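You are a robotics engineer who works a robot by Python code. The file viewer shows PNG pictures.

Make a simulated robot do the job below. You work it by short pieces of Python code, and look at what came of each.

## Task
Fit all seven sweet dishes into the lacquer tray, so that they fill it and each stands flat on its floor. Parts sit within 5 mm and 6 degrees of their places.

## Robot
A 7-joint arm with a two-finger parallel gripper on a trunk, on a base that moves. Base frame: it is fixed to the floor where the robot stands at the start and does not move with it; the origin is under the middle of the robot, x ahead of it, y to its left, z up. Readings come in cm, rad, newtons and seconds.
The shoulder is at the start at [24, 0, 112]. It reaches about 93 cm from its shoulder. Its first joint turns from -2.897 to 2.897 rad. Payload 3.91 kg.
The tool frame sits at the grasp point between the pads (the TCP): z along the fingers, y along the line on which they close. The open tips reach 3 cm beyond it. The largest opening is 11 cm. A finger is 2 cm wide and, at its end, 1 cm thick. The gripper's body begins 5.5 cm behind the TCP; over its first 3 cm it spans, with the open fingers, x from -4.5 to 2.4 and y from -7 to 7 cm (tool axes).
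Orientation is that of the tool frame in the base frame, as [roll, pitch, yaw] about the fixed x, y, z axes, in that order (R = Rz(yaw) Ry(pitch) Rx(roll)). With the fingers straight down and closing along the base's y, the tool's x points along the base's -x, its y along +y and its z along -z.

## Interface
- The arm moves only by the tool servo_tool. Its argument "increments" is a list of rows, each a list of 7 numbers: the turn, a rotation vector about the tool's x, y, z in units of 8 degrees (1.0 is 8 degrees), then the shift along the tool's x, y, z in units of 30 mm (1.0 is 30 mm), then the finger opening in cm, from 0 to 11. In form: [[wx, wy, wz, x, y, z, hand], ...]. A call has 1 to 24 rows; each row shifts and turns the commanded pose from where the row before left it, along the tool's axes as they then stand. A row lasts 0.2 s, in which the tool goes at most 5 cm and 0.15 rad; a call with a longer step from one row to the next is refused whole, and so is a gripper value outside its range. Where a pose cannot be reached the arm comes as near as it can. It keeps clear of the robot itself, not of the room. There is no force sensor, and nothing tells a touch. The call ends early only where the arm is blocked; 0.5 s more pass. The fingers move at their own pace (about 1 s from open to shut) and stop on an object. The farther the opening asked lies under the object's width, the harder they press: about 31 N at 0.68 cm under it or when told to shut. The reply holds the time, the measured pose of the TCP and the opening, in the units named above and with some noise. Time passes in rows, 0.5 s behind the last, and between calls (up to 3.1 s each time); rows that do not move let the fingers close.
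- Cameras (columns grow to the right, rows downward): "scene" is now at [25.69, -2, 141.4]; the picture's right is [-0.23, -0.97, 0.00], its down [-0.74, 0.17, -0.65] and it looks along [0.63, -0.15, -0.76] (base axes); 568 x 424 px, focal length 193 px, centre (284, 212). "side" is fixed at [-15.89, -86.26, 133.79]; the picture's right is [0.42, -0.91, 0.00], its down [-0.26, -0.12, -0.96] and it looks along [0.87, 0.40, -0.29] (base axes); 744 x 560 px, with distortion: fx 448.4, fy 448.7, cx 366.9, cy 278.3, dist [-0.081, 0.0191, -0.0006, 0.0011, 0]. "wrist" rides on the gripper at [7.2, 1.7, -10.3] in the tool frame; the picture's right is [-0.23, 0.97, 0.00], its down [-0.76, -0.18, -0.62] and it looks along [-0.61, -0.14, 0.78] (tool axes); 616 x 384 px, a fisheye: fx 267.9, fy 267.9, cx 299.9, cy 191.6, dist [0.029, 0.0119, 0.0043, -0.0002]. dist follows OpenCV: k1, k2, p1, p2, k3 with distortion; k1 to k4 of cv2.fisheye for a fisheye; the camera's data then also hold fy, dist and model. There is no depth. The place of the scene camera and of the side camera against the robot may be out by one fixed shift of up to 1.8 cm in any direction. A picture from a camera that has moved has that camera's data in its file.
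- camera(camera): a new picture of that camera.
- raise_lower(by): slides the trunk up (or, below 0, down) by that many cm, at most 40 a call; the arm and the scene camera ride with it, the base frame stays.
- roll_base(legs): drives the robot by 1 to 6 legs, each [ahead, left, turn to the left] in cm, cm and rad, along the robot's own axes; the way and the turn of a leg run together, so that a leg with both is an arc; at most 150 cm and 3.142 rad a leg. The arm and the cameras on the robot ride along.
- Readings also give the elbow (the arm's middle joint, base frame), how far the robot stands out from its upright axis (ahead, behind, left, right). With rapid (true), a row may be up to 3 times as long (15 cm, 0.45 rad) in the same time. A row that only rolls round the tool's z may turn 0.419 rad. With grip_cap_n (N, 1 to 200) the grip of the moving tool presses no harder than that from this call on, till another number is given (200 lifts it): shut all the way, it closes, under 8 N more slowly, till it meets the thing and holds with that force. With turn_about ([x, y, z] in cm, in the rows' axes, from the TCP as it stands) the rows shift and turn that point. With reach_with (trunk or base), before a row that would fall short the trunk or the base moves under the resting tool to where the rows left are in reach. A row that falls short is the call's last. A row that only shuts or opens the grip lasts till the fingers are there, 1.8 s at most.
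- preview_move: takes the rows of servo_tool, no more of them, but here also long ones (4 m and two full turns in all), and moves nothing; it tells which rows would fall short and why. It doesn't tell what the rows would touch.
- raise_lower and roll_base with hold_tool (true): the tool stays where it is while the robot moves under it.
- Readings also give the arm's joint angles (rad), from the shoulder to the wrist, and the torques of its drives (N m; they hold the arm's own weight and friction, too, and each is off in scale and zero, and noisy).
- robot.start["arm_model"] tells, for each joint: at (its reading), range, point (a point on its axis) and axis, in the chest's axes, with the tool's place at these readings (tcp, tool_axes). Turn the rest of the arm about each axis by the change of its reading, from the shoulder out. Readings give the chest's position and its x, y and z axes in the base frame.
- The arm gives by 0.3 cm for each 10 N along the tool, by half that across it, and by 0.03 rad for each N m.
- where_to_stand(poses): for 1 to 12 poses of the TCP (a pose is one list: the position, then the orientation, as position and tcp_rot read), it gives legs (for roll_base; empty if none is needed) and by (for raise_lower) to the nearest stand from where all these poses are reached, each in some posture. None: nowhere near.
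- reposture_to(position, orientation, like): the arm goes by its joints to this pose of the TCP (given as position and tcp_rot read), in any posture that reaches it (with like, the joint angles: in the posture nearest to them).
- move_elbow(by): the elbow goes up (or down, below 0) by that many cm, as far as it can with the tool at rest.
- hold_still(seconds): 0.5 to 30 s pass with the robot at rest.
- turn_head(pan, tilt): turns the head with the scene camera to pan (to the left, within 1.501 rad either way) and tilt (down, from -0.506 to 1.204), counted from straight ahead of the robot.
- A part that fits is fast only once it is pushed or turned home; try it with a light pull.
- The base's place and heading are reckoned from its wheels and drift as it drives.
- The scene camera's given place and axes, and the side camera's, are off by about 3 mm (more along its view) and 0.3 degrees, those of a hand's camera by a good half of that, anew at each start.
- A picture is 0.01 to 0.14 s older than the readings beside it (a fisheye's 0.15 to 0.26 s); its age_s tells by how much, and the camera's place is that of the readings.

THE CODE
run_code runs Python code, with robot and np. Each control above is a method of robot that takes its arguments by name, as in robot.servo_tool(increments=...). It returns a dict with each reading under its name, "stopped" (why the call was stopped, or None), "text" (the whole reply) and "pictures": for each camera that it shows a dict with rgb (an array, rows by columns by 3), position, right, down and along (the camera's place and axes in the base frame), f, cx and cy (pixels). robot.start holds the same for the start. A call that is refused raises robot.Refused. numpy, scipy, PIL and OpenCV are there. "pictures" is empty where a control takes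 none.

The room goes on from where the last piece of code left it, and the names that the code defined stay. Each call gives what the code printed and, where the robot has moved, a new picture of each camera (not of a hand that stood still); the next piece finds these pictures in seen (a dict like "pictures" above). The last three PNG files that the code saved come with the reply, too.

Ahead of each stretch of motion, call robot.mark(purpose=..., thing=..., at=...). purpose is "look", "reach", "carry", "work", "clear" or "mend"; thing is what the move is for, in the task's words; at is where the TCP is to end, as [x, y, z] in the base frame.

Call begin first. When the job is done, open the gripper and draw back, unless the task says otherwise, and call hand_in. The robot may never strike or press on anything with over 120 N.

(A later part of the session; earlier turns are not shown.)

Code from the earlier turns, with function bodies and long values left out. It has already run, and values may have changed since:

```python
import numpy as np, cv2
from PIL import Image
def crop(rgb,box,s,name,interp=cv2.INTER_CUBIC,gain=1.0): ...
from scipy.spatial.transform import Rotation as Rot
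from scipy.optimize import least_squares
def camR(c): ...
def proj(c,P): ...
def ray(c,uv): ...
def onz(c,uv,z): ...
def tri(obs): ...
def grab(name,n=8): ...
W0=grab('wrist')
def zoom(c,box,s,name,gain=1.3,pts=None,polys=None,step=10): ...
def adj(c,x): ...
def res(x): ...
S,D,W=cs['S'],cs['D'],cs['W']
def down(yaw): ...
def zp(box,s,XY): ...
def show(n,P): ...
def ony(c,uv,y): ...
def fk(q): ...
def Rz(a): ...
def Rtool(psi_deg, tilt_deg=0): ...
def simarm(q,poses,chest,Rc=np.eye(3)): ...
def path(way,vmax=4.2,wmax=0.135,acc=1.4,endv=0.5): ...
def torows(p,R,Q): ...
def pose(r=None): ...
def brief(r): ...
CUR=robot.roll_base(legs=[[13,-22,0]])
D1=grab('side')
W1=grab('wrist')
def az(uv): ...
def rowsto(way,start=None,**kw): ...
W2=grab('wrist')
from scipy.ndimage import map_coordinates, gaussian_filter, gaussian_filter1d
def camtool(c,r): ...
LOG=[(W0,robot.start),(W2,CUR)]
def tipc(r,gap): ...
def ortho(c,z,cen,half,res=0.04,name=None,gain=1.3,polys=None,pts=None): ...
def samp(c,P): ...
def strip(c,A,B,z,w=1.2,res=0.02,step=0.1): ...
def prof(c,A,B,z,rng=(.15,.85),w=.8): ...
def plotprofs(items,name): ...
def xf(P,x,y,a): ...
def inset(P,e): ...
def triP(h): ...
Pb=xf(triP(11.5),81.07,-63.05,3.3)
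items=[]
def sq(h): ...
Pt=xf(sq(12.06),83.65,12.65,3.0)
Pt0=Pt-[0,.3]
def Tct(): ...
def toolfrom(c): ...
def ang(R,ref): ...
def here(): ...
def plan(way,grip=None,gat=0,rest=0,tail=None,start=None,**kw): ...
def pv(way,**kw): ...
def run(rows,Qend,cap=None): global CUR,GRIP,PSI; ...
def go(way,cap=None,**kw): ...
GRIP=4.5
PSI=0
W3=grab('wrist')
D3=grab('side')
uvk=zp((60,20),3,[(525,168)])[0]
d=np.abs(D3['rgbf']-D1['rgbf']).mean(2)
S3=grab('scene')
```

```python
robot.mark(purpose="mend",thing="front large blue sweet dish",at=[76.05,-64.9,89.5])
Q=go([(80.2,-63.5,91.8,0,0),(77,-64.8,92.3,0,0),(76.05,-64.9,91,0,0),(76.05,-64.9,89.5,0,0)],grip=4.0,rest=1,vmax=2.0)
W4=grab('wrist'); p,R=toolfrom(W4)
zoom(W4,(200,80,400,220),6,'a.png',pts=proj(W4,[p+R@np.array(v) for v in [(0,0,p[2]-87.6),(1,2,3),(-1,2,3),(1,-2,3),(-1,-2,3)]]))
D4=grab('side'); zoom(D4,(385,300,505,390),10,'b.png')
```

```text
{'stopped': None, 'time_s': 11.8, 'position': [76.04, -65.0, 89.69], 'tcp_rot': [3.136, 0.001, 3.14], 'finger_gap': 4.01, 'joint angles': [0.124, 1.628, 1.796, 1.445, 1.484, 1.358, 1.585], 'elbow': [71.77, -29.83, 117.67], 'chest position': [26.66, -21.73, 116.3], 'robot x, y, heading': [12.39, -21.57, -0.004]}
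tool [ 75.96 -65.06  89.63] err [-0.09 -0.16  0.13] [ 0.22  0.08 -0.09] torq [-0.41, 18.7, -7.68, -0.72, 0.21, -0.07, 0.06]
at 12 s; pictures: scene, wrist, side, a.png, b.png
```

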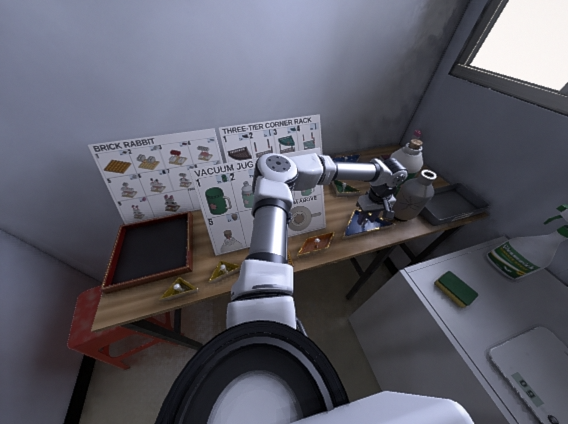

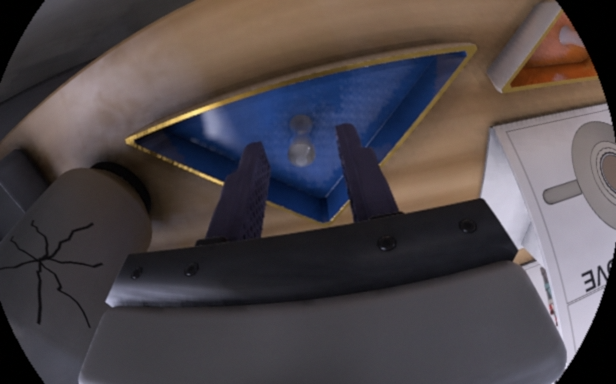

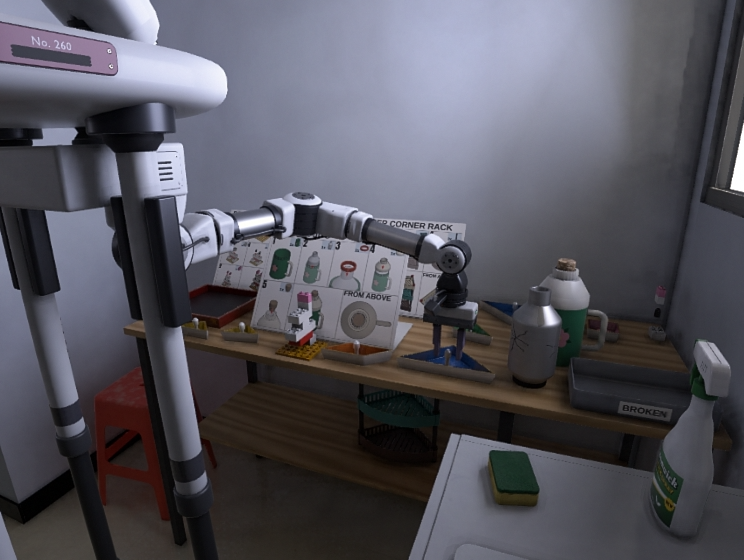

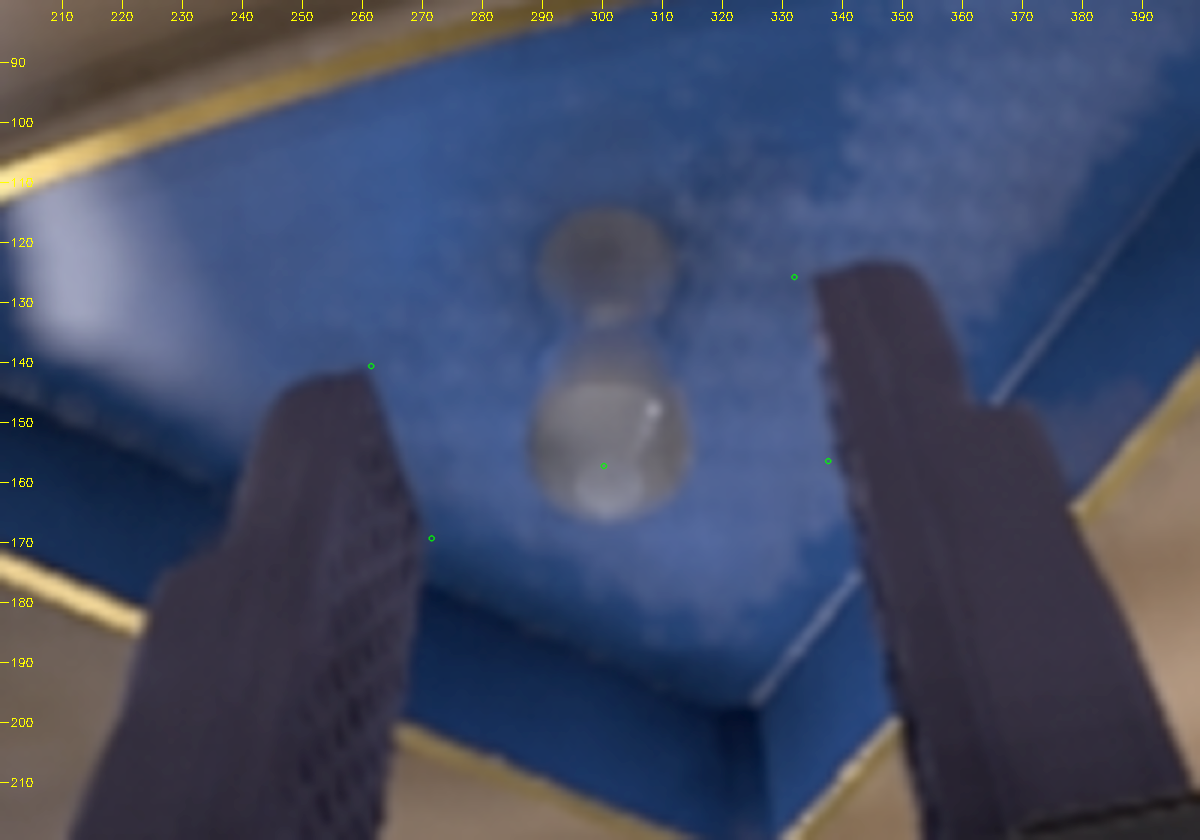

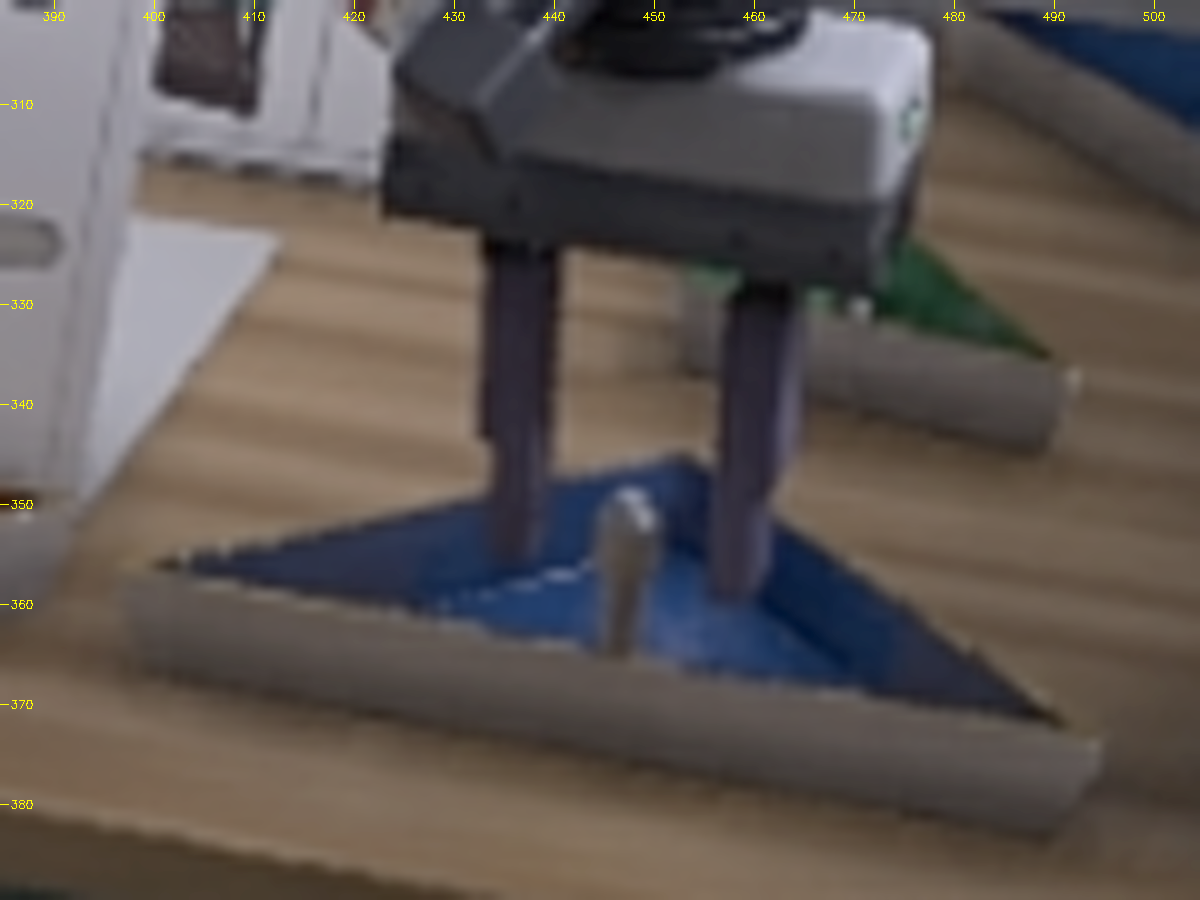

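```python
robot.mark(purpose="mend",thing="front large blue sweet dish",at=[76.0,-65.0,89.6])
run([[0,0,0,0,0,0,0.0]],np.array([76.05,-64.9,89.5,0,0]),cap=20)
W5=grab('wrist'); zoom(W5,(100,20,500,260),4,'a.png',step=20)
```

```text
{'stopped': None, 'time_s': 13.5, 'position': [76.05, -64.98, 89.7], 'tcp_rot': [3.138, 0.001, 3.14], 'finger_gap': 1.47, 'joint angles': [0.122, 1.628, 1.796, 1.445, 1.484, 1.358, 1.585], 'elbow': [71.77, -29.83, 117.67], 'chest position': [26.66, -21.73, 116.3], 'robot x, y, heading': [12.39, -21.56, -0.004]}
tool [ 75.98 -65.04  89.64] err [-0.07 -0.14  0.14] [ 0.19  0.05 -0.09] torq [-0.26, 18.93, -7.83, -0.83, 0.2, -0.07, 0.01]
at 14 s; pictures: scene, wrist, side, a.png
```

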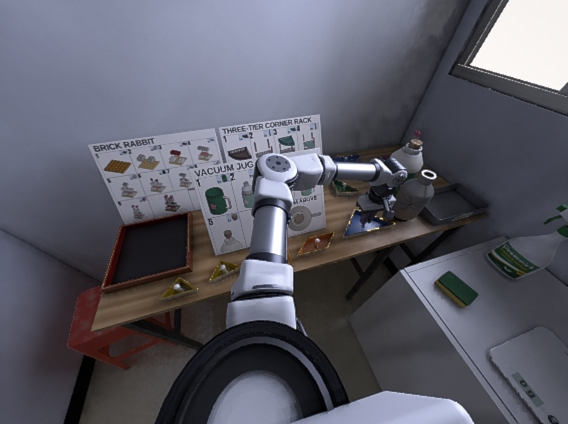

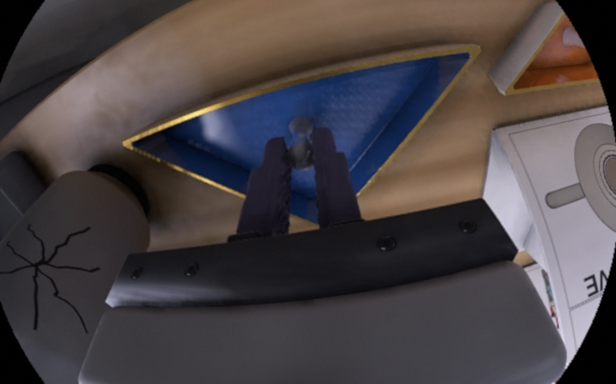

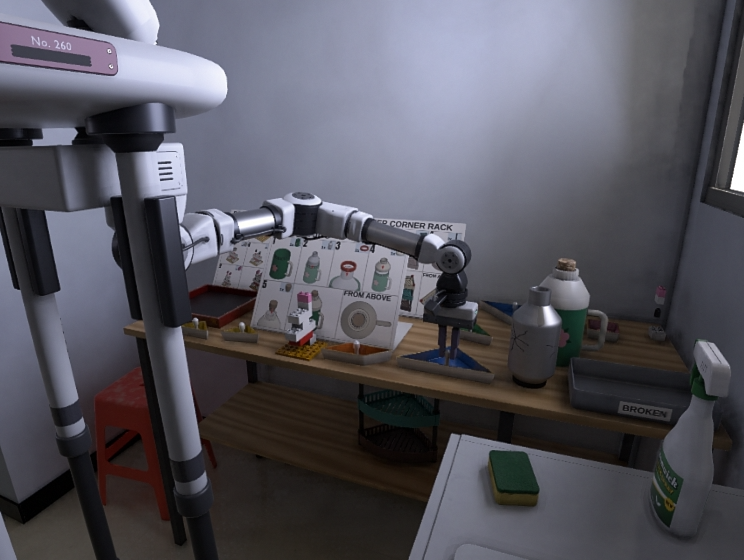

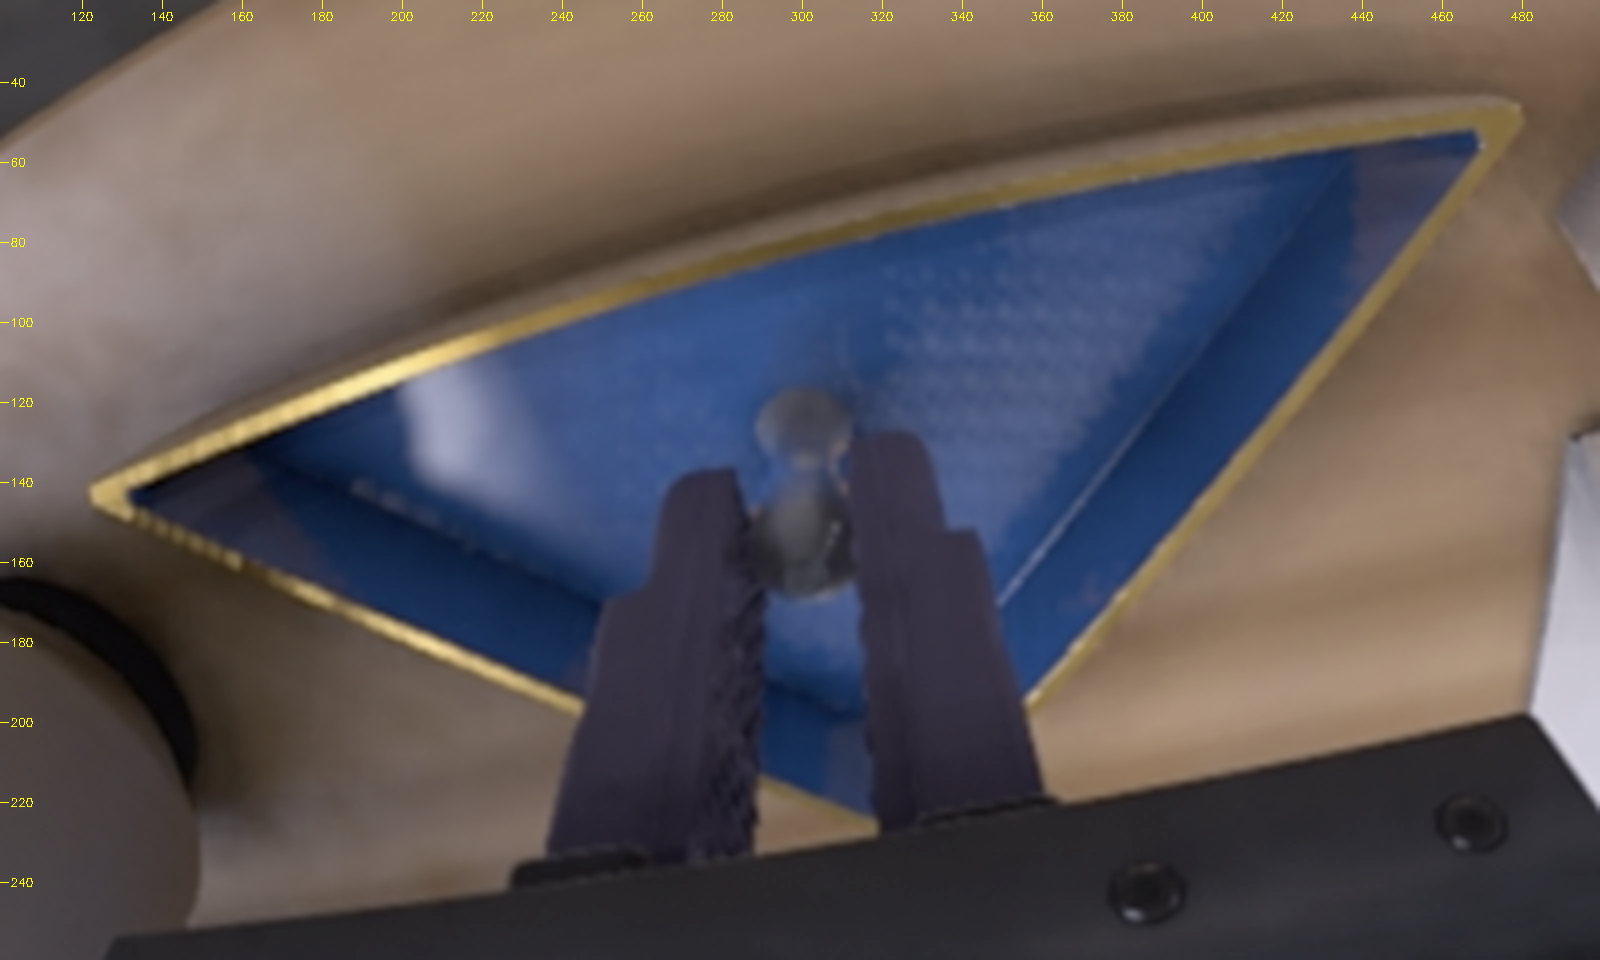

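```python
def handmask(gap):
    # pixels hidden by the hand in the wrist picture
    m=np.zeros((384,616),np.uint8)
    cv2.fillPoly(m,[np.array([(0,384),(70,384),(100,305),(124,250),(300,226),(482,194),(515,208),(522,256),(570,340),(570,384)],np.int32)],1)
    t,M=Tct(); c=dict(W0); c.update(position=t,right=M[0],down=M[1],along=M[2])
    for s in(-1,1):
        for z0,z1,th in((3.15,1.2,1.25),(1.5,-5.5,1.75)):
            P=[(x,s*(gap/2+y),z) for x in(-1.15,1.2) for y in(-.1,th) for z in(z0,z1)]
            cv2.fillConvexPoly(m,cv2.convexHull(np.round(proj(c,P)).astype(np.int32)),1)
    return m
def visible(c,P,mask):
    uv=proj(c,P); H,Wd=c['rgb'].shape[:2]
    ok=(uv[:,0]>3)&(uv[:,0]<Wd-4)&(uv[:,1]>3)&(uv[:,1]<H-4)
    if c.get('model')=='fisheye': ok&=np.hypot(uv[:,0]-c['cx'],uv[:,1]-c['cy'])<310
    if mask is not None:
        u=np.clip(np.round(uv).astype(int),0,[Wd-1,H-1]); ok&=mask[u[:,1],u[:,0]]==0
    return ok
def body(x):  # x,y,z,yaw,rx,ry (deg)
    return np.array(x[:3]),Rot.from_rotvec(np.radians([x[4],x[5],0])).as_matrix()@Rz(np.radians(x[3]))
def findedges(c,poly,x,score,mask=None,sr=.35,seg=.6,end=1.0,occ=None,edges=None):
    t0,R=body(x); out=[]
    d=np.arange(-sr-.6,sr+.6,.02)
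    for i in (edges if edges is not None else range(len(poly))):
        A,B=poly[i],poly[(i+1)%len(poly)]; L=np.linalg.norm(B-A); t=(B-A)/L; n=np.array([t[1],-t[0]])
        for s in np.arange(end+seg/2,L-end-seg/2+1e-6,seg):
            ss=s+np.linspace(-seg/2,seg/2,7)
            P=A+ss[:,None,None]*t+d[None,:,None]*n; P=np.concatenate([P,np.zeros(P.shape[:2]+(1,))],-1)@R.T+t0
            chk=P[[0,3,6]][:,[np.argmin(abs(d+.4)),np.argmin(abs(d)),np.argmin(abs(d-.4))]].reshape(-1,3)
            if not visible(c,chk,mask).all(): continue
            if occ is not None and occ(c,chk): continue
            sc=score(samp(c,P).mean(0),d); sc=np.where(abs(d)<=sr,sc,-1e9); k=int(np.argmax(sc))
            if abs(d[k])>sr-.021 or sc[k]<=0: continue
            q=np.r_[A+s*t+d[k]*n,0]@R.T+t0
            out.append((i,proj(c,q)[0],sc[k]))
    return out
RW=0.34
def sc_rim(p,d):
    g=np.gradient(gaussian_filter1d(p,1.5,axis=0),axis=0)/.02
    gi=np.maximum(g[:,0],0)   # red rises from the inside to the gold rim
    go_=np.linalg.norm(g,axis=1)/1.7
    a=np.interp(d-RW/2,d,gi); b=np.interp(d+RW/2,d,go_)
    return a+np.minimum(b,a)*.7
def sc_gold(p,d):
    g=gaussian_filter1d(p[:,1],2); return np.minimum(g-np.interp(d-.3,d,g),g-np.interp(d+.3,d,g))+0.5*(2*g-np.interp(d-.3,d,g)-np.interp(d+.3,d,g))*0
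def edgeres(c,poly,x,E):
    t0,R=body(x); uv=np.array([e[1] for e in E]); dr=ray(c,uv)@R; o=R.T@(c['position']-t0); P=o+dr*(-o[2]/dr[:,2])[:,None]
    idx=np.array([e[0] for e in E]); A=poly[idx]; T=np.roll(poly,-1,0)[idx]-A; T/=np.linalg.norm(T,axis=1)[:,None]
    return (P[:,0]-A[:,0])*T[:,1]-(P[:,1]-A[:,1])*T[:,0], P@R.T+t0
def fit(c,poly,x0,score,free=(0,1,3),mask=None,srs=(.45,.25,.2),prior=None,verbose=True,**kw):
    x=np.array(x0,float); free=list(free)
    for sr in srs:
        E=findedges(c,poly,x,score,mask,sr,**kw)
        def f(v):
            y=x.copy(); y[free]=v; r=edgeres(c,poly,y,E)[0]/.03
            pr=(y-np.array(x0))[free]/(np.array(prior if prior is not None else [3,3,3,20,20,20])[free])
            return np.r_[r,pr]
        x[free]=least_squares(f,x[free],loss='cauchy').x
    r,P=edgeres(c,poly,x,E); idx=np.array([e[0] for e in E])
    if verbose: print('fit',np.round(x,3).tolist(),'n',len(E),'mad',round(float(np.median(abs(r))),3),[(int(i),int((idx==i).sum()),round(float(np.median(r[idx==i])),3)) for i in sorted(set(idx))])
    return x,P
def wpoly(poly,x):
    t0,R=body(x); return np.c_[poly,np.zeros(len(poly))]@R.T+t0
BIG=triP(11.5); BIGc=inset(BIG,RW/2)
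m5=handmask(1.5)
xb,P=fit(W5,BIGc,[76.0,-64.95,86.25,2.5,0,0],sc_rim,mask=m5)
fit(W5,BIGc,xb,sc_rim,free=(0,1,2,3),mask=m5)
fit(W5,BIGc,xb,sc_rim,free=(0,1,2,3,4,5),mask=m5)
fit(W3,BIGc,xb,sc_rim,free=(0,1,3),mask=handmask(0))
fit(W3,BIGc,xb,sc_rim,free=(0,1,2,3),mask=handmask(0))
fit(W4,BIGc,xb,sc_rim,free=(0,1,2,3),mask=handmask(4))
fit(W2,BIGc,[81.07,-63.05,86.25,3.3,0,0],sc_rim,free=(0,1,2,3),mask=handmask(5.3))
ortho(W5,86.25,(77,-65),13,0.025,'a.png',polys=[wpoly(BIG,xb)],pts=P);
Pw=wpoly(BIG,xb); plotprofs([('W5 e%d'%i,*prof(W5,Pw[i],Pw[(i+1)%3],86.25,rg)) for i,rg in [(0,(.1,.3)),(0,(.3,.6)),(1,(.4,.6)),(1,(.6,.9)),(2,(.1,.45)),(2,(.55,.9))]],'b.png')
def dense(Pw,n=20): return np.concatenate([np.linspace(Pw[i],Pw[(i+1)%len(Pw)],n) for i in range(len(Pw))])
zoom(D4,(385,320,505,390),12,'c.png',polys=[proj(D,dense(Pw))]);
```

```text
fit [75.921, -64.99, 86.25, 2.264, 0.0, 0.0] n 61 mad 0.006 [(0, 12, 0.002), (1, 16, -0.0), (2, 33, 0.003)]
fit [75.919, -64.99, 86.256, 2.251, 0.0, 0.0] n 61 mad 0.006 [(0, 12, -0.0), (1, 16, 0.0), (2, 33, 0.002)]
fit [75.907, -65.075, 86.288, 2.551, 0.932, 0.499] n 60 mad 0.002 [(0, 12, -0.0), (1, 15, 0.001), (2, 33, 0.0)]
fit [76.003, -64.855, 86.25, 2.748, 0.0, 0.0] n 47 mad 0.022 [(0, 21, -0.019), (1, 12, -0.039), (2, 14, -0.022)]
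fit [76.057, -64.931, 86.122, 2.33, 0.0, 0.0] n 47 mad 0.002 [(0, 21, -0.001), (1, 12, 0.002), (2, 14, 0.005)]
fit [75.914, -64.989, 85.886, 2.312, 0.0, 0.0] n 59 mad 0.002 [(0, 14, 0.0), (1, 12, -0.002), (2, 33, -0.001)]
fit [81.065, -63.06, 86.254, 3.395, 0.0, 0.0] n 64 mad 0.013 [(0, 16, -0.001), (1, 15, -0.004), (2, 33, 0.001)]
at 14 s; pictures: a.png, b.png, c.png
```

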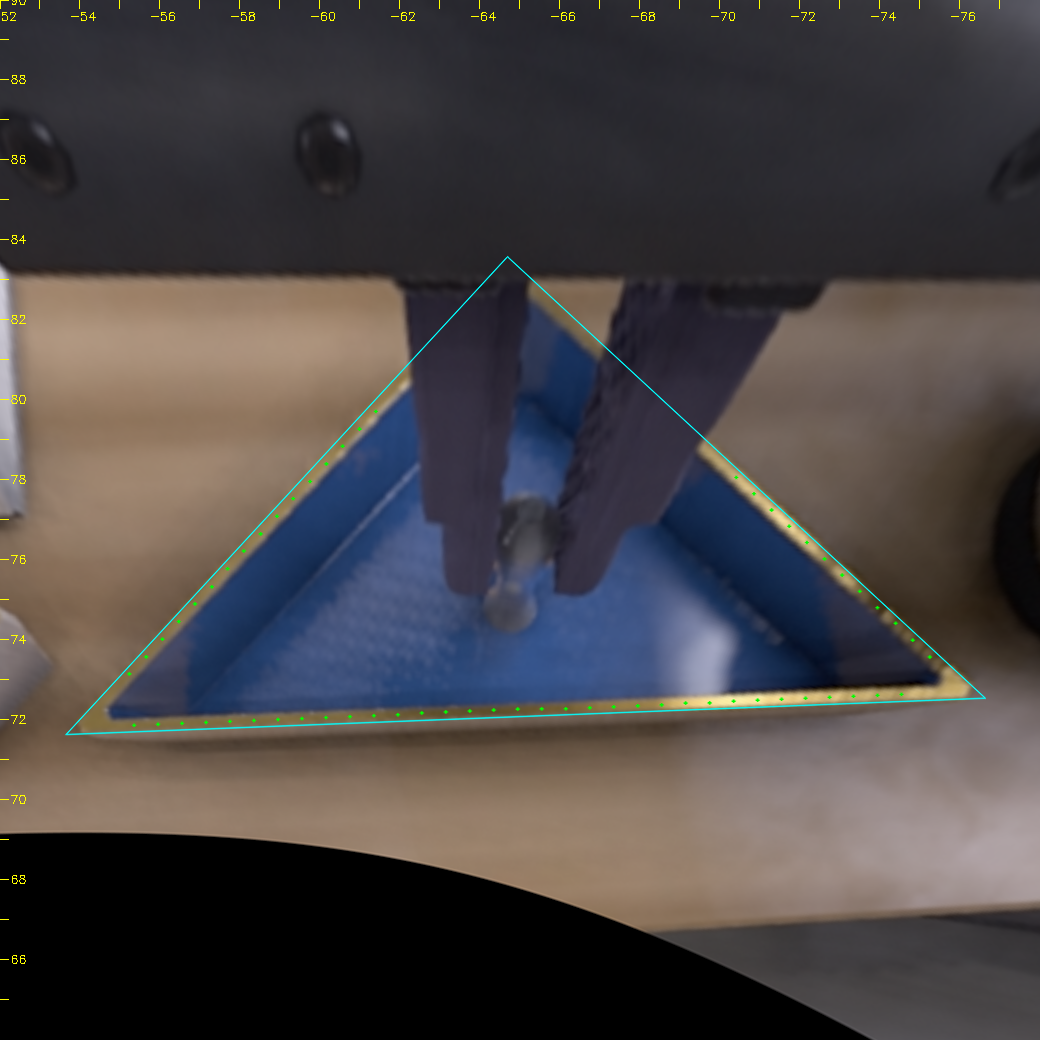

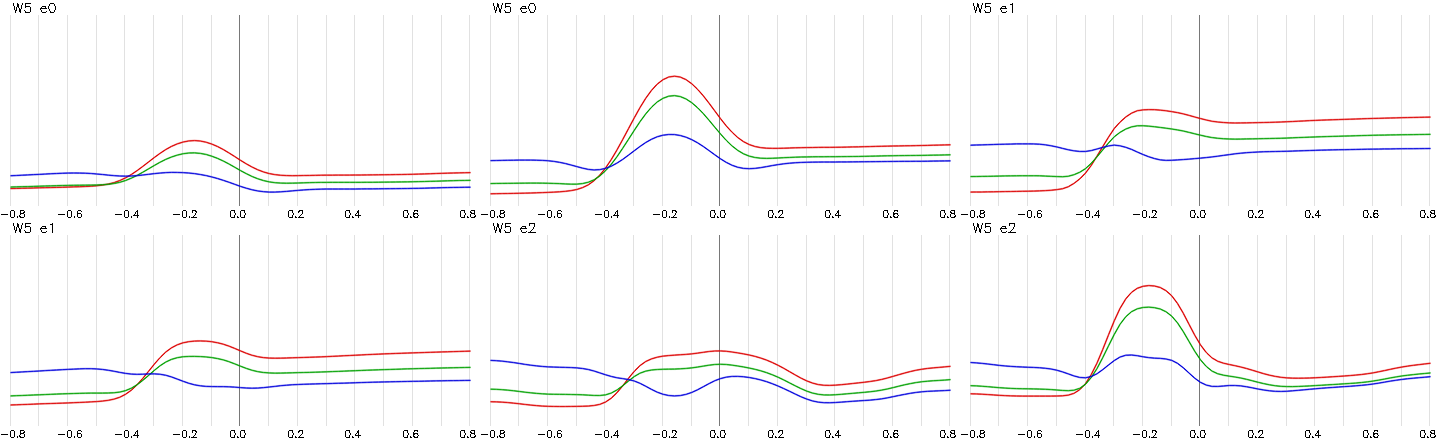

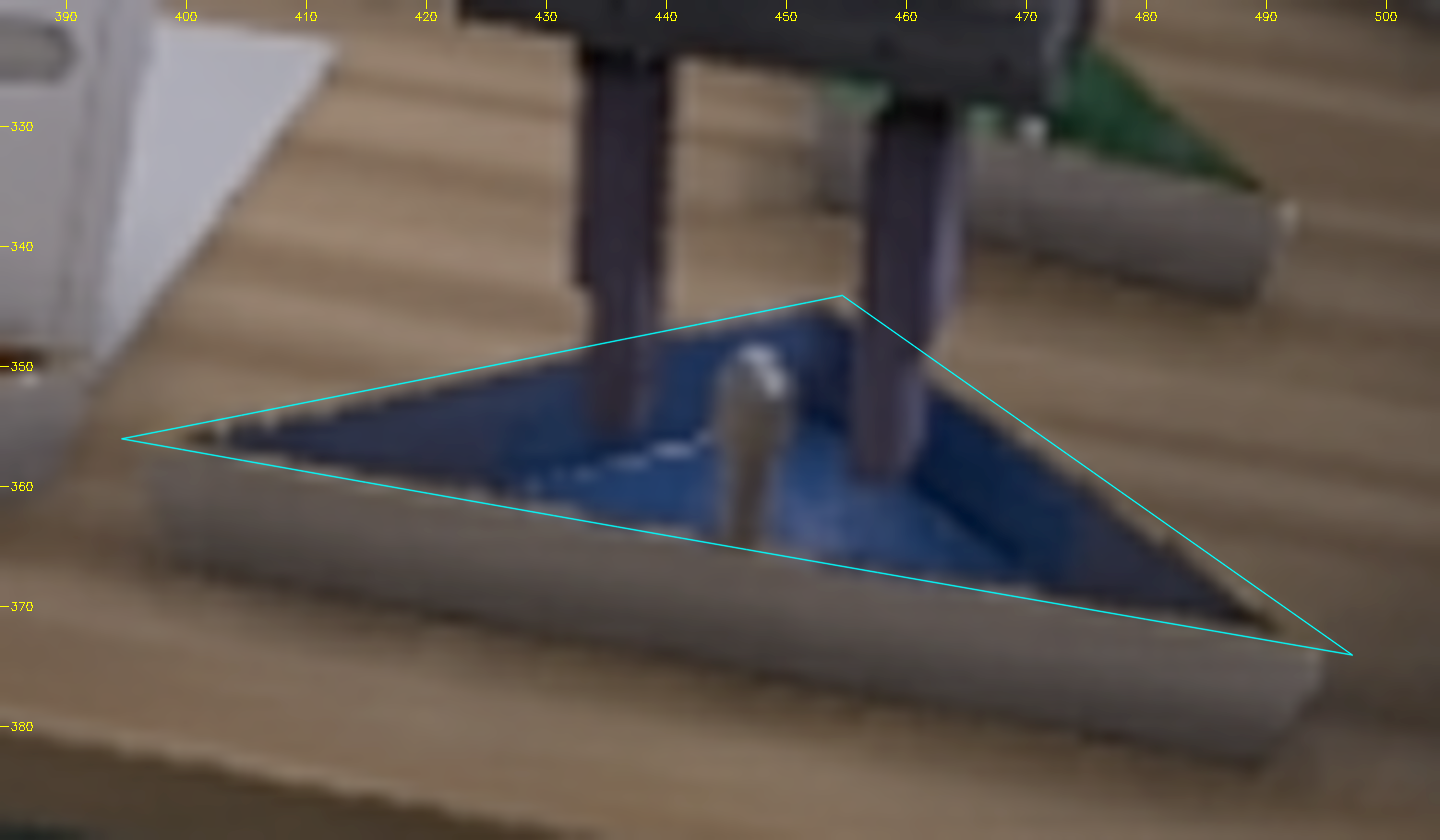

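```python
from scipy.spatial import cKDTree
def quad(a,b,c,d,st=.7):
    a,b,c,d=map(np.array,(a,b,c,d)); n=int(np.linalg.norm(b-a)/st)+2; m=int(np.linalg.norm(d-a)/st)+2
    u,v=np.meshgrid(np.linspace(0,1,n),np.linspace(0,1,m)); u=u.reshape(-1,1); v=v.reshape(-1,1)
    return (a*(1-u)+b*u)*(1-v)+(d*(1-u)+c*u)*v
def lathe(x,y,pr):
    out=[]
    for z in np.arange(pr[0][0],pr[-1][0]+.01,.6):
        r=np.interp(z,*zip(*pr)); a=np.linspace(0,2*np.pi,50); out.append(np.c_[x+r*np.cos(a),y+r*np.sin(a),np.full(50,z)])
    return np.concatenate(out)
def boxp(lo,hi,st=.8):
    g=[np.linspace(l,h,int((h-l)/st)+2) for l,h in zip(lo,hi)]; P=np.stack(np.meshgrid(*g),-1).reshape(-1,3)
    return P[((P==lo)|(P==hi)).any(1)]
OBST={'card1':quad((76.1,-8.5,83.7),(78.7,-50.5,83.7),(93.1,-49.4,110.1),(90.3,-7.8,110.1)),
 'card2':quad((97.4,25.6,83.7),(100.2,-16.2,83.7),(114.7,-15.2,110.2),(111.9,26.5,110.2)),
 'card3':quad((100.4,-17.7,83.7),(103.2,-59.2,83.7),(117.7,-58.2,110.2),(114.9,-16.7,110.2)),
 'rabbit':np.r_[boxp((64.5,-31.5,83.7),(78,-26.5,94.5)),boxp((71,-31,94),(74.5,-27,98))],
 'flask':lathe(78.1,-83,[(83.7,5.3),(98,5.6),(101.5,2.3),(104.7,2.3)]),
 'jug':np.r_[lathe(92.9,-87.6,[(83.7,6),(99,6.3),(103,3.3),(105.3,3.3),(105.4,2.3),(107.6,2.3)]),boxp((92,-98.5,87),(94.5,-93,97))],
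 'wall':np.r_[quad((119,40,83),(128,-116,83),(128,-116,150),(119,40,150),1.5),quad((128,-115.5,83),(60,-120,83),(60,-120,150),(128,-115.5,150),1.5)],
 'bricks':boxp((112,-116,83.7),(118,-110,104))}
TREES={k:cKDTree(v) for k,v in OBST.items()}
HAND=np.r_[boxp((-4.5,-7.2,-9.5),(2.6,7.2,-5.5)),boxp((6.5,0,-14),(11,4,-9)),boxp((-1,-3.5,-5.5),(1,3.5,3)),boxp((-4.3,-4.3,-25),(4.3,4.3,-9.5))]
def heldpts(poly,x,c):
    p,R=toolfrom(c); Pw=dense(wpoly(poly,x),30); return (np.r_[Pw,Pw-[0,0,2.55]]-p)@R
def check(Q,held=None,q0=None,chest=None,Rc=None,show=False):
    Rc=np.array(CUR['chest axes']).T if Rc is None else Rc; chest=np.array(CUR['chest position']) if chest is None else chest
    o=simarm(CUR['joint angles'] if q0 is None else q0,[(x[:3],Rtool(x[3],x[4])) for x in Q],chest,Rc); best={}
    for i,(x,(q,pts,e)) in enumerate(zip(Q,o)):
        R=Rtool(x[3],x[4]); parts={'hand':(HAND@R.T+x[:3],0),'arm':(np.r_[np.linspace(pts[1],pts[3],15),np.linspace(pts[3],pts[5],15)],5)}
        if held is not None: parts['dish']=(held@R.T+x[:3],0)
        for pn,(P,rad) in parts.items():
            for k,T in TREES.items():
                d=T.query(P,distance_upper_bound=15)[0].min()-rad
                if d<best.get((pn,k),(8,))[0]: best[(pn,k)]=(round(float(d),1),i)
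        if show and (i%3==0 or i==len(Q)-1): print(i,x[:5],q,pts[3],round(e,3))
    print(len(Q),'rows, clearances',sorted(best.items(),key=lambda a:a[1])); print('end q',o[-1][0],'elbow',o[-1][1][3],'max e',round(max(a[2] for a in o),4),'q range',np.min([a[0] for a in o],0),np.max([a[0] for a in o],0))
    return o
held=heldpts(BIG,xb,W5)
way=[(75.8,-64.8,94,0,0),(73,-59,104,8,0),(68,-44,108.5,45,0),(66.5,-25,108.5,88,0),(70,-3,106,132,0),(80,11,101,168,0),(89.5,13.1,96,180.3,0),(91.4,13.1,93.4,180.8,0)]
Q=pv(way,vmax=4.6,wmax=.145); check(Q,held,show=True);
```

```text
30 rows; every row is in reach
0 [ 75.96 -65.02  90.79  -0.08   0.03] [0.12 1.64 1.78 1.45 1.47 1.37 1.59] [ 71.9  -29.73 118.12] 0.0
3 [ 74.37 -62.02 100.78   3.48   0.  ] [0.02 1.79 1.66 1.59 1.35 1.48 1.49] [ 71.79 -26.03 123.81] 0.0
6 [ 70.29 -52.36 107.07  23.3    0.  ] [-0.27  1.93  1.52  1.93  1.22  1.49  1.08] [ 70.04 -16.22 129.07] 0.0
9 [ 67.86 -42.92 108.5   47.56   0.  ] [-0.58  2.    1.41  2.17  1.13  1.45  0.71] [ 65.79  -6.92 131.77] 0.0
12 [ 66.76 -32.4  108.5   71.81   0.  ] [-0.96  2.01  1.32  2.35  1.09  1.43  0.48] [ 57.99   2.52 132.51] 0.0
15 [ 66.66 -21.05 108.38  96.07   0.  ] [-1.35  1.98  1.28  2.4   1.09  1.45  0.38] [ 47.17   9.3  131.52] 0.0
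18 [ 68.6   -8.5  106.95 120.33   0.  ] [-1.62  1.93  1.38  2.28  1.18  1.47  0.36] [ 38.72  11.75 129.72] 0.0
21 [ 72.28   2.5  104.77 144.59   0.  ] [-1.65  1.91  1.54  2.03  1.25  1.45  0.25] [ 37.61  12.26 128.48] 0.0
24 [ 80.37  11.16 100.82 168.75   0.  ] [-1.45  1.85  1.71  1.61  1.3   1.42  0.07] [ 44.48  12.29 125.6 ] 0.0
27 [ 89.78  13.1   95.72 180.4    0.  ] [-1.16  1.73  1.81  1.19  1.33  1.41 -0.  ] [ 54.13   9.52 121.12] 0.0
29 [ 91.4  13.1  93.4 180.8   0. ] [-1.11  1.68  1.83  1.11  1.35  1.39  0.01] [ 55.95   8.65 119.5 ] 0.0
30 rows, clearances [(('dish', 'flask'), (3.1, 0)), (('dish', 'card2'), (4.3, 29)), (('dish', 'rabbit'), (4.6, 14)), (('dish', 'card1'), (5.1, 18)), (('hand', 'flask'), (5.2, 0)), (('hand', 'card2'), (5.3, 29)), (('hand', 'rabbit'), (7.5, 13))]
end q [-1.11  1.68  1.83  1.11  1.35  1.39  0.01] elbow [ 55.95   8.65 119.5 ] max e 0.0 q range [-1.67  1.64  1.28  1.11  1.08  1.37 -0.01] [0.12 2.01 1.83 2.4  1.47 1.5  1.59]
at 14 s; pictures: scene, wrist, side
```

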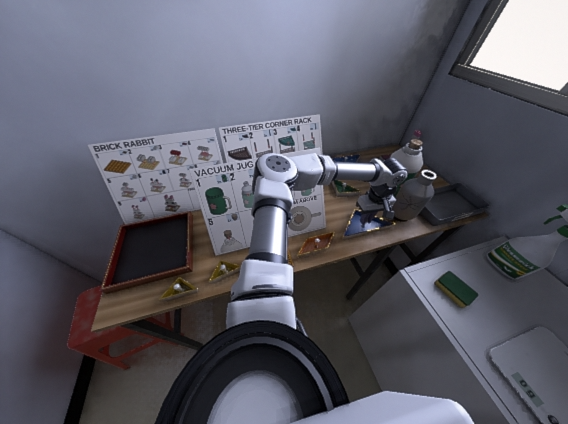

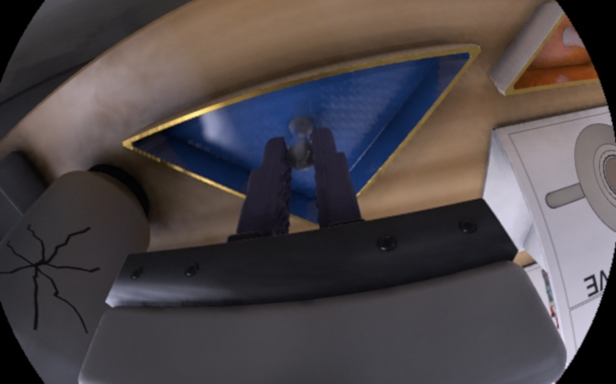

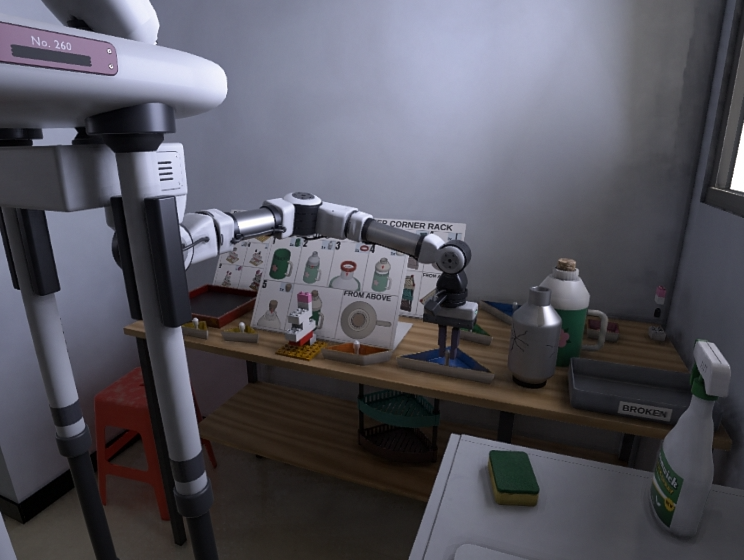

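```python
robot.mark(purpose="carry",thing="front large blue sweet dish",at=[91.4,13.1,90.1])
Q=go([(75.8,-64.8,94,0,0),(73,-59,104,10,0),(69.5,-50,107.8,32,0)],vmax=4.6,wmax=.145,endv=1.5)
if CUR['finger_gap']>1.2 and not CUR['stopped']:
    rows,Q,_=plan([(66.5,-25,108.5,88,0),(70,-3,106,132,0),(80,11,101,168,0),(89.5,13.1,96,180.3,0),(91.4,13.1,93.6,180.8,0)],vmax=4.6,wmax=.145)
    print(len(rows)); run(rows,Q[-1])
def settle(t=0.5):
    global CUR
    CUR=robot.hold_still(seconds=t); c=grab('wrist'); LOG.append((c,CUR)); p,R=toolfrom(c); print('settled',CUR['time_s'],p,np.array(ang(R,PSI)),CUR['finger_gap']); return c
W6=settle(); zoom(W6,(0,0,616,300),2.5,'a.png',step=20)
```

```text
{'stopped': None, 'time_s': 15.7, 'position': [69.61, -49.9, 107.79], 'tcp_rot': [3.141, -0.001, -2.583], 'finger_gap': 1.47, 'joint angles': [-0.347, 1.906, 1.456, 2.004, 1.22, 1.532, 0.908], 'elbow': [69.83, -13.38, 128.65], 'chest position': [26.69, -21.72, 116.34], 'robot x, y, heading': [12.39, -21.56, -0.004]}
tool [ 69.56 -49.9  107.66] err [ 0.06  0.1  -0.14] [0.06 0.06 0.05] torq [0.67, 14.01, -7.91, -3.43, 0.07, 0.05, 0.08]
23
{'stopped': None, 'time_s': 20.8, 'position': [91.34, 13.09, 93.78], 'tcp_rot': [3.139, -0.004, 0.012], 'finger_gap': 1.47, 'joint angles': [-1.134, 1.613, 1.696, 1.127, 1.477, 1.471, -0.003], 'elbow': [55.38, 9.46, 117.36], 'chest position': [26.76, -21.6, 116.21], 'robot x, y, heading': [12.38, -21.56, -0.004]}
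tool [91.21 13.02 93.64] err [-0.19 -0.08  0.04] [-0.1  -0.2   0.03] torq [-0.4, 22.86, -7.91, -0.78, 0.19, -0.08, 0.01]
settled 21.3 [91.23 13.02 93.68] [180.81   0.2 ] 1.47
at 21 s; pictures: scene, wrist, side, a.png
```

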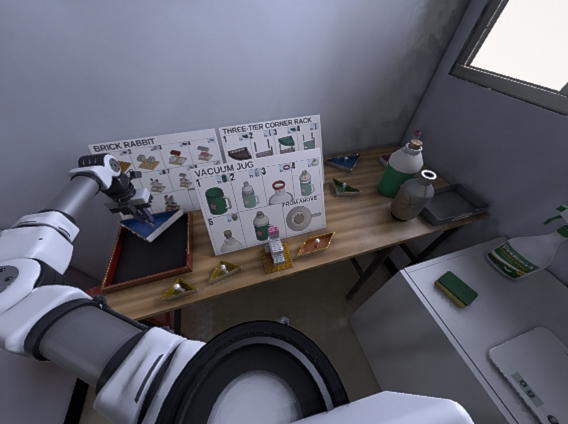

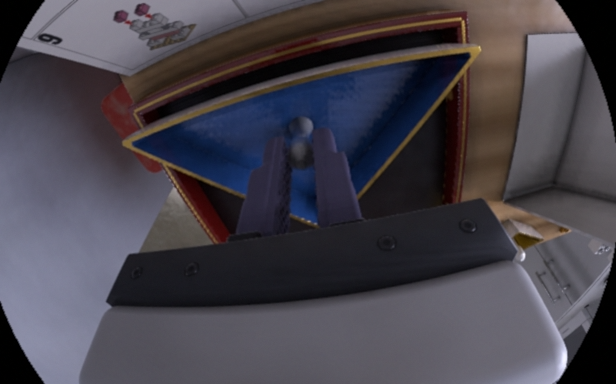

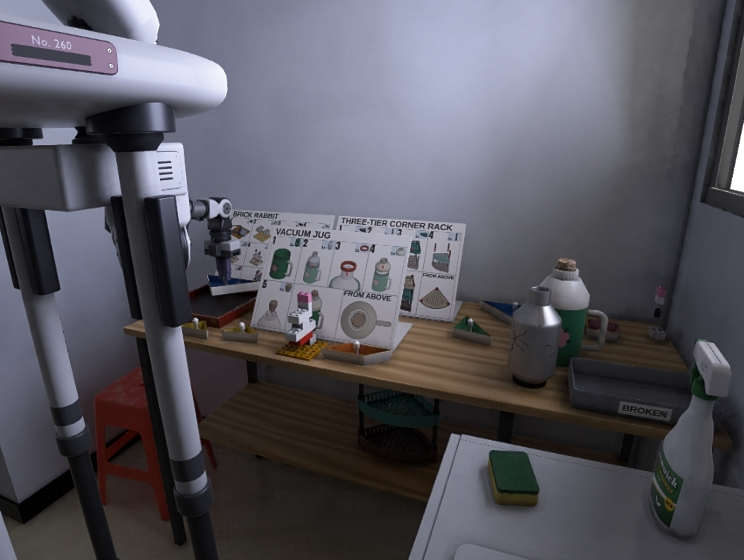

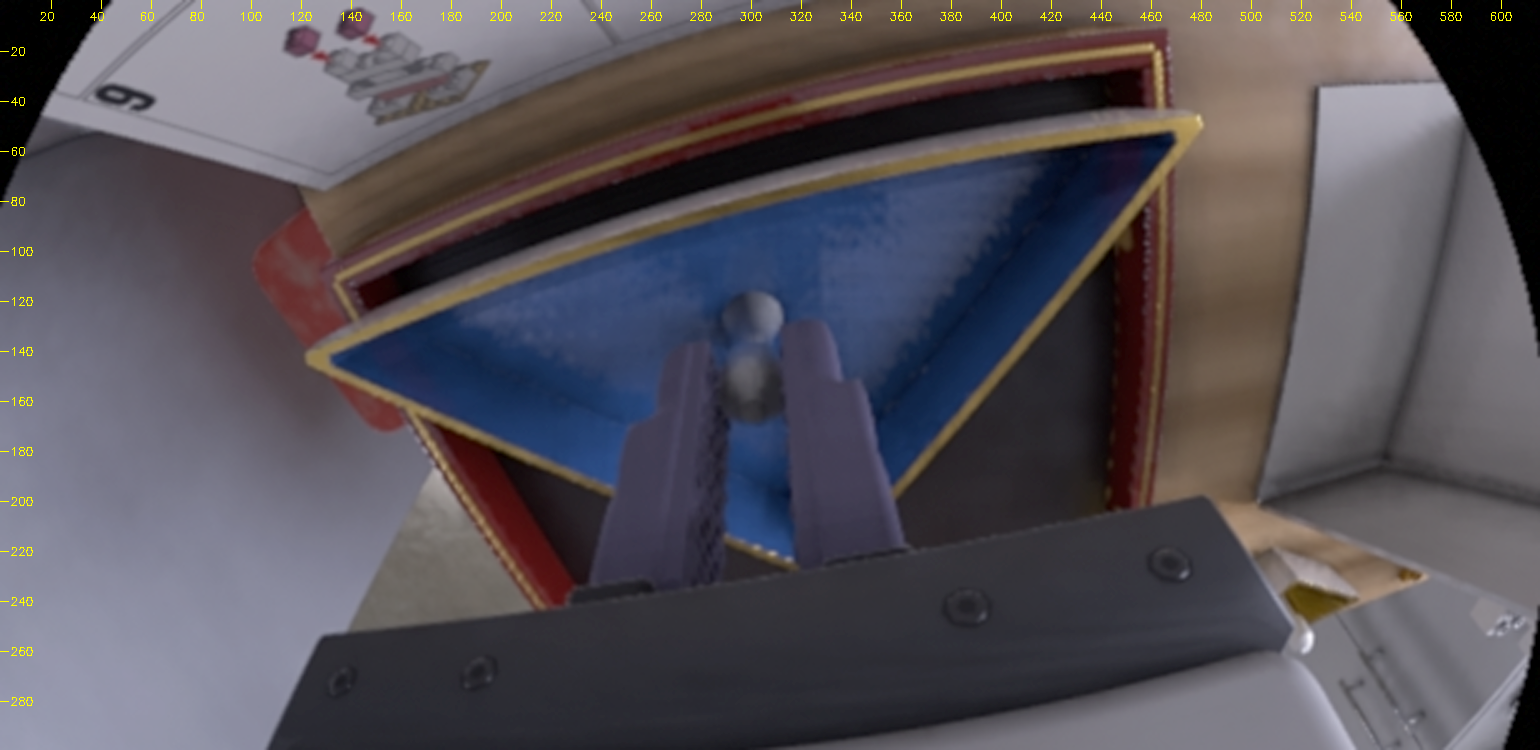

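```python
from matplotlib.path import Path as MPath
```

```text
Traceback (most recent call last):
  File "code24", line 2, in <module>
    from matplotlib.path import Path as MPath
ModuleNotFoundError: No module named 'matplotlib'
at 21 s; pictures: none, as the robot has not moved
```

```python
def carried(x,c0,c1):
    t0,R=body(x); Rr=camR(c1).T@camR(c0); t=Rr@(t0-c0['position'])+c1['position']; R1=Rr@R
    yaw=np.degrees(np.arctan2(R1[1,0],R1[0,0])); rv=np.degrees(Rot.from_matrix(R1@Rz(np.radians(yaw)).T).as_rotvec())
    return np.array([*t,yaw,rv[0],rv[1]])
def dishmask(c,poly,x,m,grow=4):
    m=m.copy(); Pw=dense(wpoly(poly,x),30); Pb_=dense(wpoly(inset(poly,.3),x),30)-[0,0,2.55]; mm=np.zeros_like(m)
    for f in np.linspace(0,1,8): cv2.fillPoly(mm,[np.round(proj(c,Pw*(1-f)+Pb_*f)).astype(np.int32)],1)
    return m|cv2.dilate(mm,np.ones((grow,grow),np.uint8))
xp=carried(xb,W5,W6); print('pred',xp)
x6,P6=fit(W6,BIGc,xp,sc_rim,free=(0,1,3),mask=m5)
fit(W6,BIGc,xp,sc_rim,free=(0,1,2,3,4,5),mask=m5)
m6=dishmask(W6,BIG,x6,m5)
for h in (12.0,12.1,12.2):
    print('h',h)
    xt,Pt6=fit(W6,sq(h),[83.65,12.65,86.5,3.1,0,0],sc_gold,free=(0,1,2,3),mask=m6,end=.5)
    fit(W1,sq(h),[83.65,12.65,86.5,3.1,0,0],sc_gold,free=(0,1,2,3),mask=handmask(11),end=.5,edges=(0,2,3))
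xt,Pt6=fit(W6,sq(12.1),[83.65,12.65,86.5,3.1,0,0],sc_gold,free=(0,1,2,3),mask=m6,end=.5)
ortho(W6,xt[2],(88,13),14,0.027,'a.png',pts=Pt6);
Pw=wpoly(sq(12.1),xt)
plotprofs([('W6 tray e%d'%i,*prof(W6,Pw[i],Pw[(i+1)%4],xt[2],rg,1.6)) for i,rg in [(0,(.4,.75)),(0,(.94,.97)),(1,(.05,.3)),(1,(.4,.6)),(1,(.7,.95)),(2,(.3,.5))]],'b.png')
```

```text
pred [  91.27   12.96   90.23 -176.79    0.08   -0.13]
fit [91.265, 12.942, 90.225, -176.789, 0.077, -0.133] n 61 mad 0.004 [(0, 12, 0.004), (1, 16, -0.004), (2, 33, 0.0)]
fit [91.274, 12.94, 90.243, -176.782, 0.073, -0.316] n 61 mad 0.002 [(0, 12, 0.001), (1, 16, -0.0), (2, 33, 0.002)]
h 12.0
fit [84.114, 12.291, 86.624, 3.516, 0.0, 0.0] n 69 mad 0.002 [(0, 18, -0.0), (1, 38, 0.002), (2, 13, 0.001)]
fit [83.297, 12.446, 87.166, 3.565, 0.0, 0.0] n 103 mad 0.014 [(0, 38, 0.001), (2, 27, 0.001), (3, 38, -0.005)]
h 12.1
fit [83.994, 12.297, 86.481, 3.522, 0.0, 0.0] n 70 mad 0.002 [(0, 18, -0.0), (1, 38, 0.002), (2, 14, 0.004)]
fit [83.529, 12.584, 86.818, 3.557, 0.0, 0.0] n 103 mad 0.018 [(0, 38, 0.001), (2, 27, 0.002), (3, 38, -0.001)]
h 12.2
fit [83.909, 12.533, 86.715, 3.526, 0.0, 0.0] n 64 mad 0.002 [(0, 19, -0.001), (1, 39, 0.002), (2, 6, 0.009)]
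fit [83.757, 12.72, 86.473, 3.555, 0.0, 0.0] n 106 mad 0.019 [(0, 39, 0.001), (2, 28, 0.003), (3, 39, -0.001)]
fit [83.994, 12.297, 86.481, 3.522, 0.0, 0.0] n 70 mad 0.002 [(0, 18, -0.0), (1, 38, 0.002), (2, 14, 0.004)]
at 21 s; pictures: a.png, b.png
```

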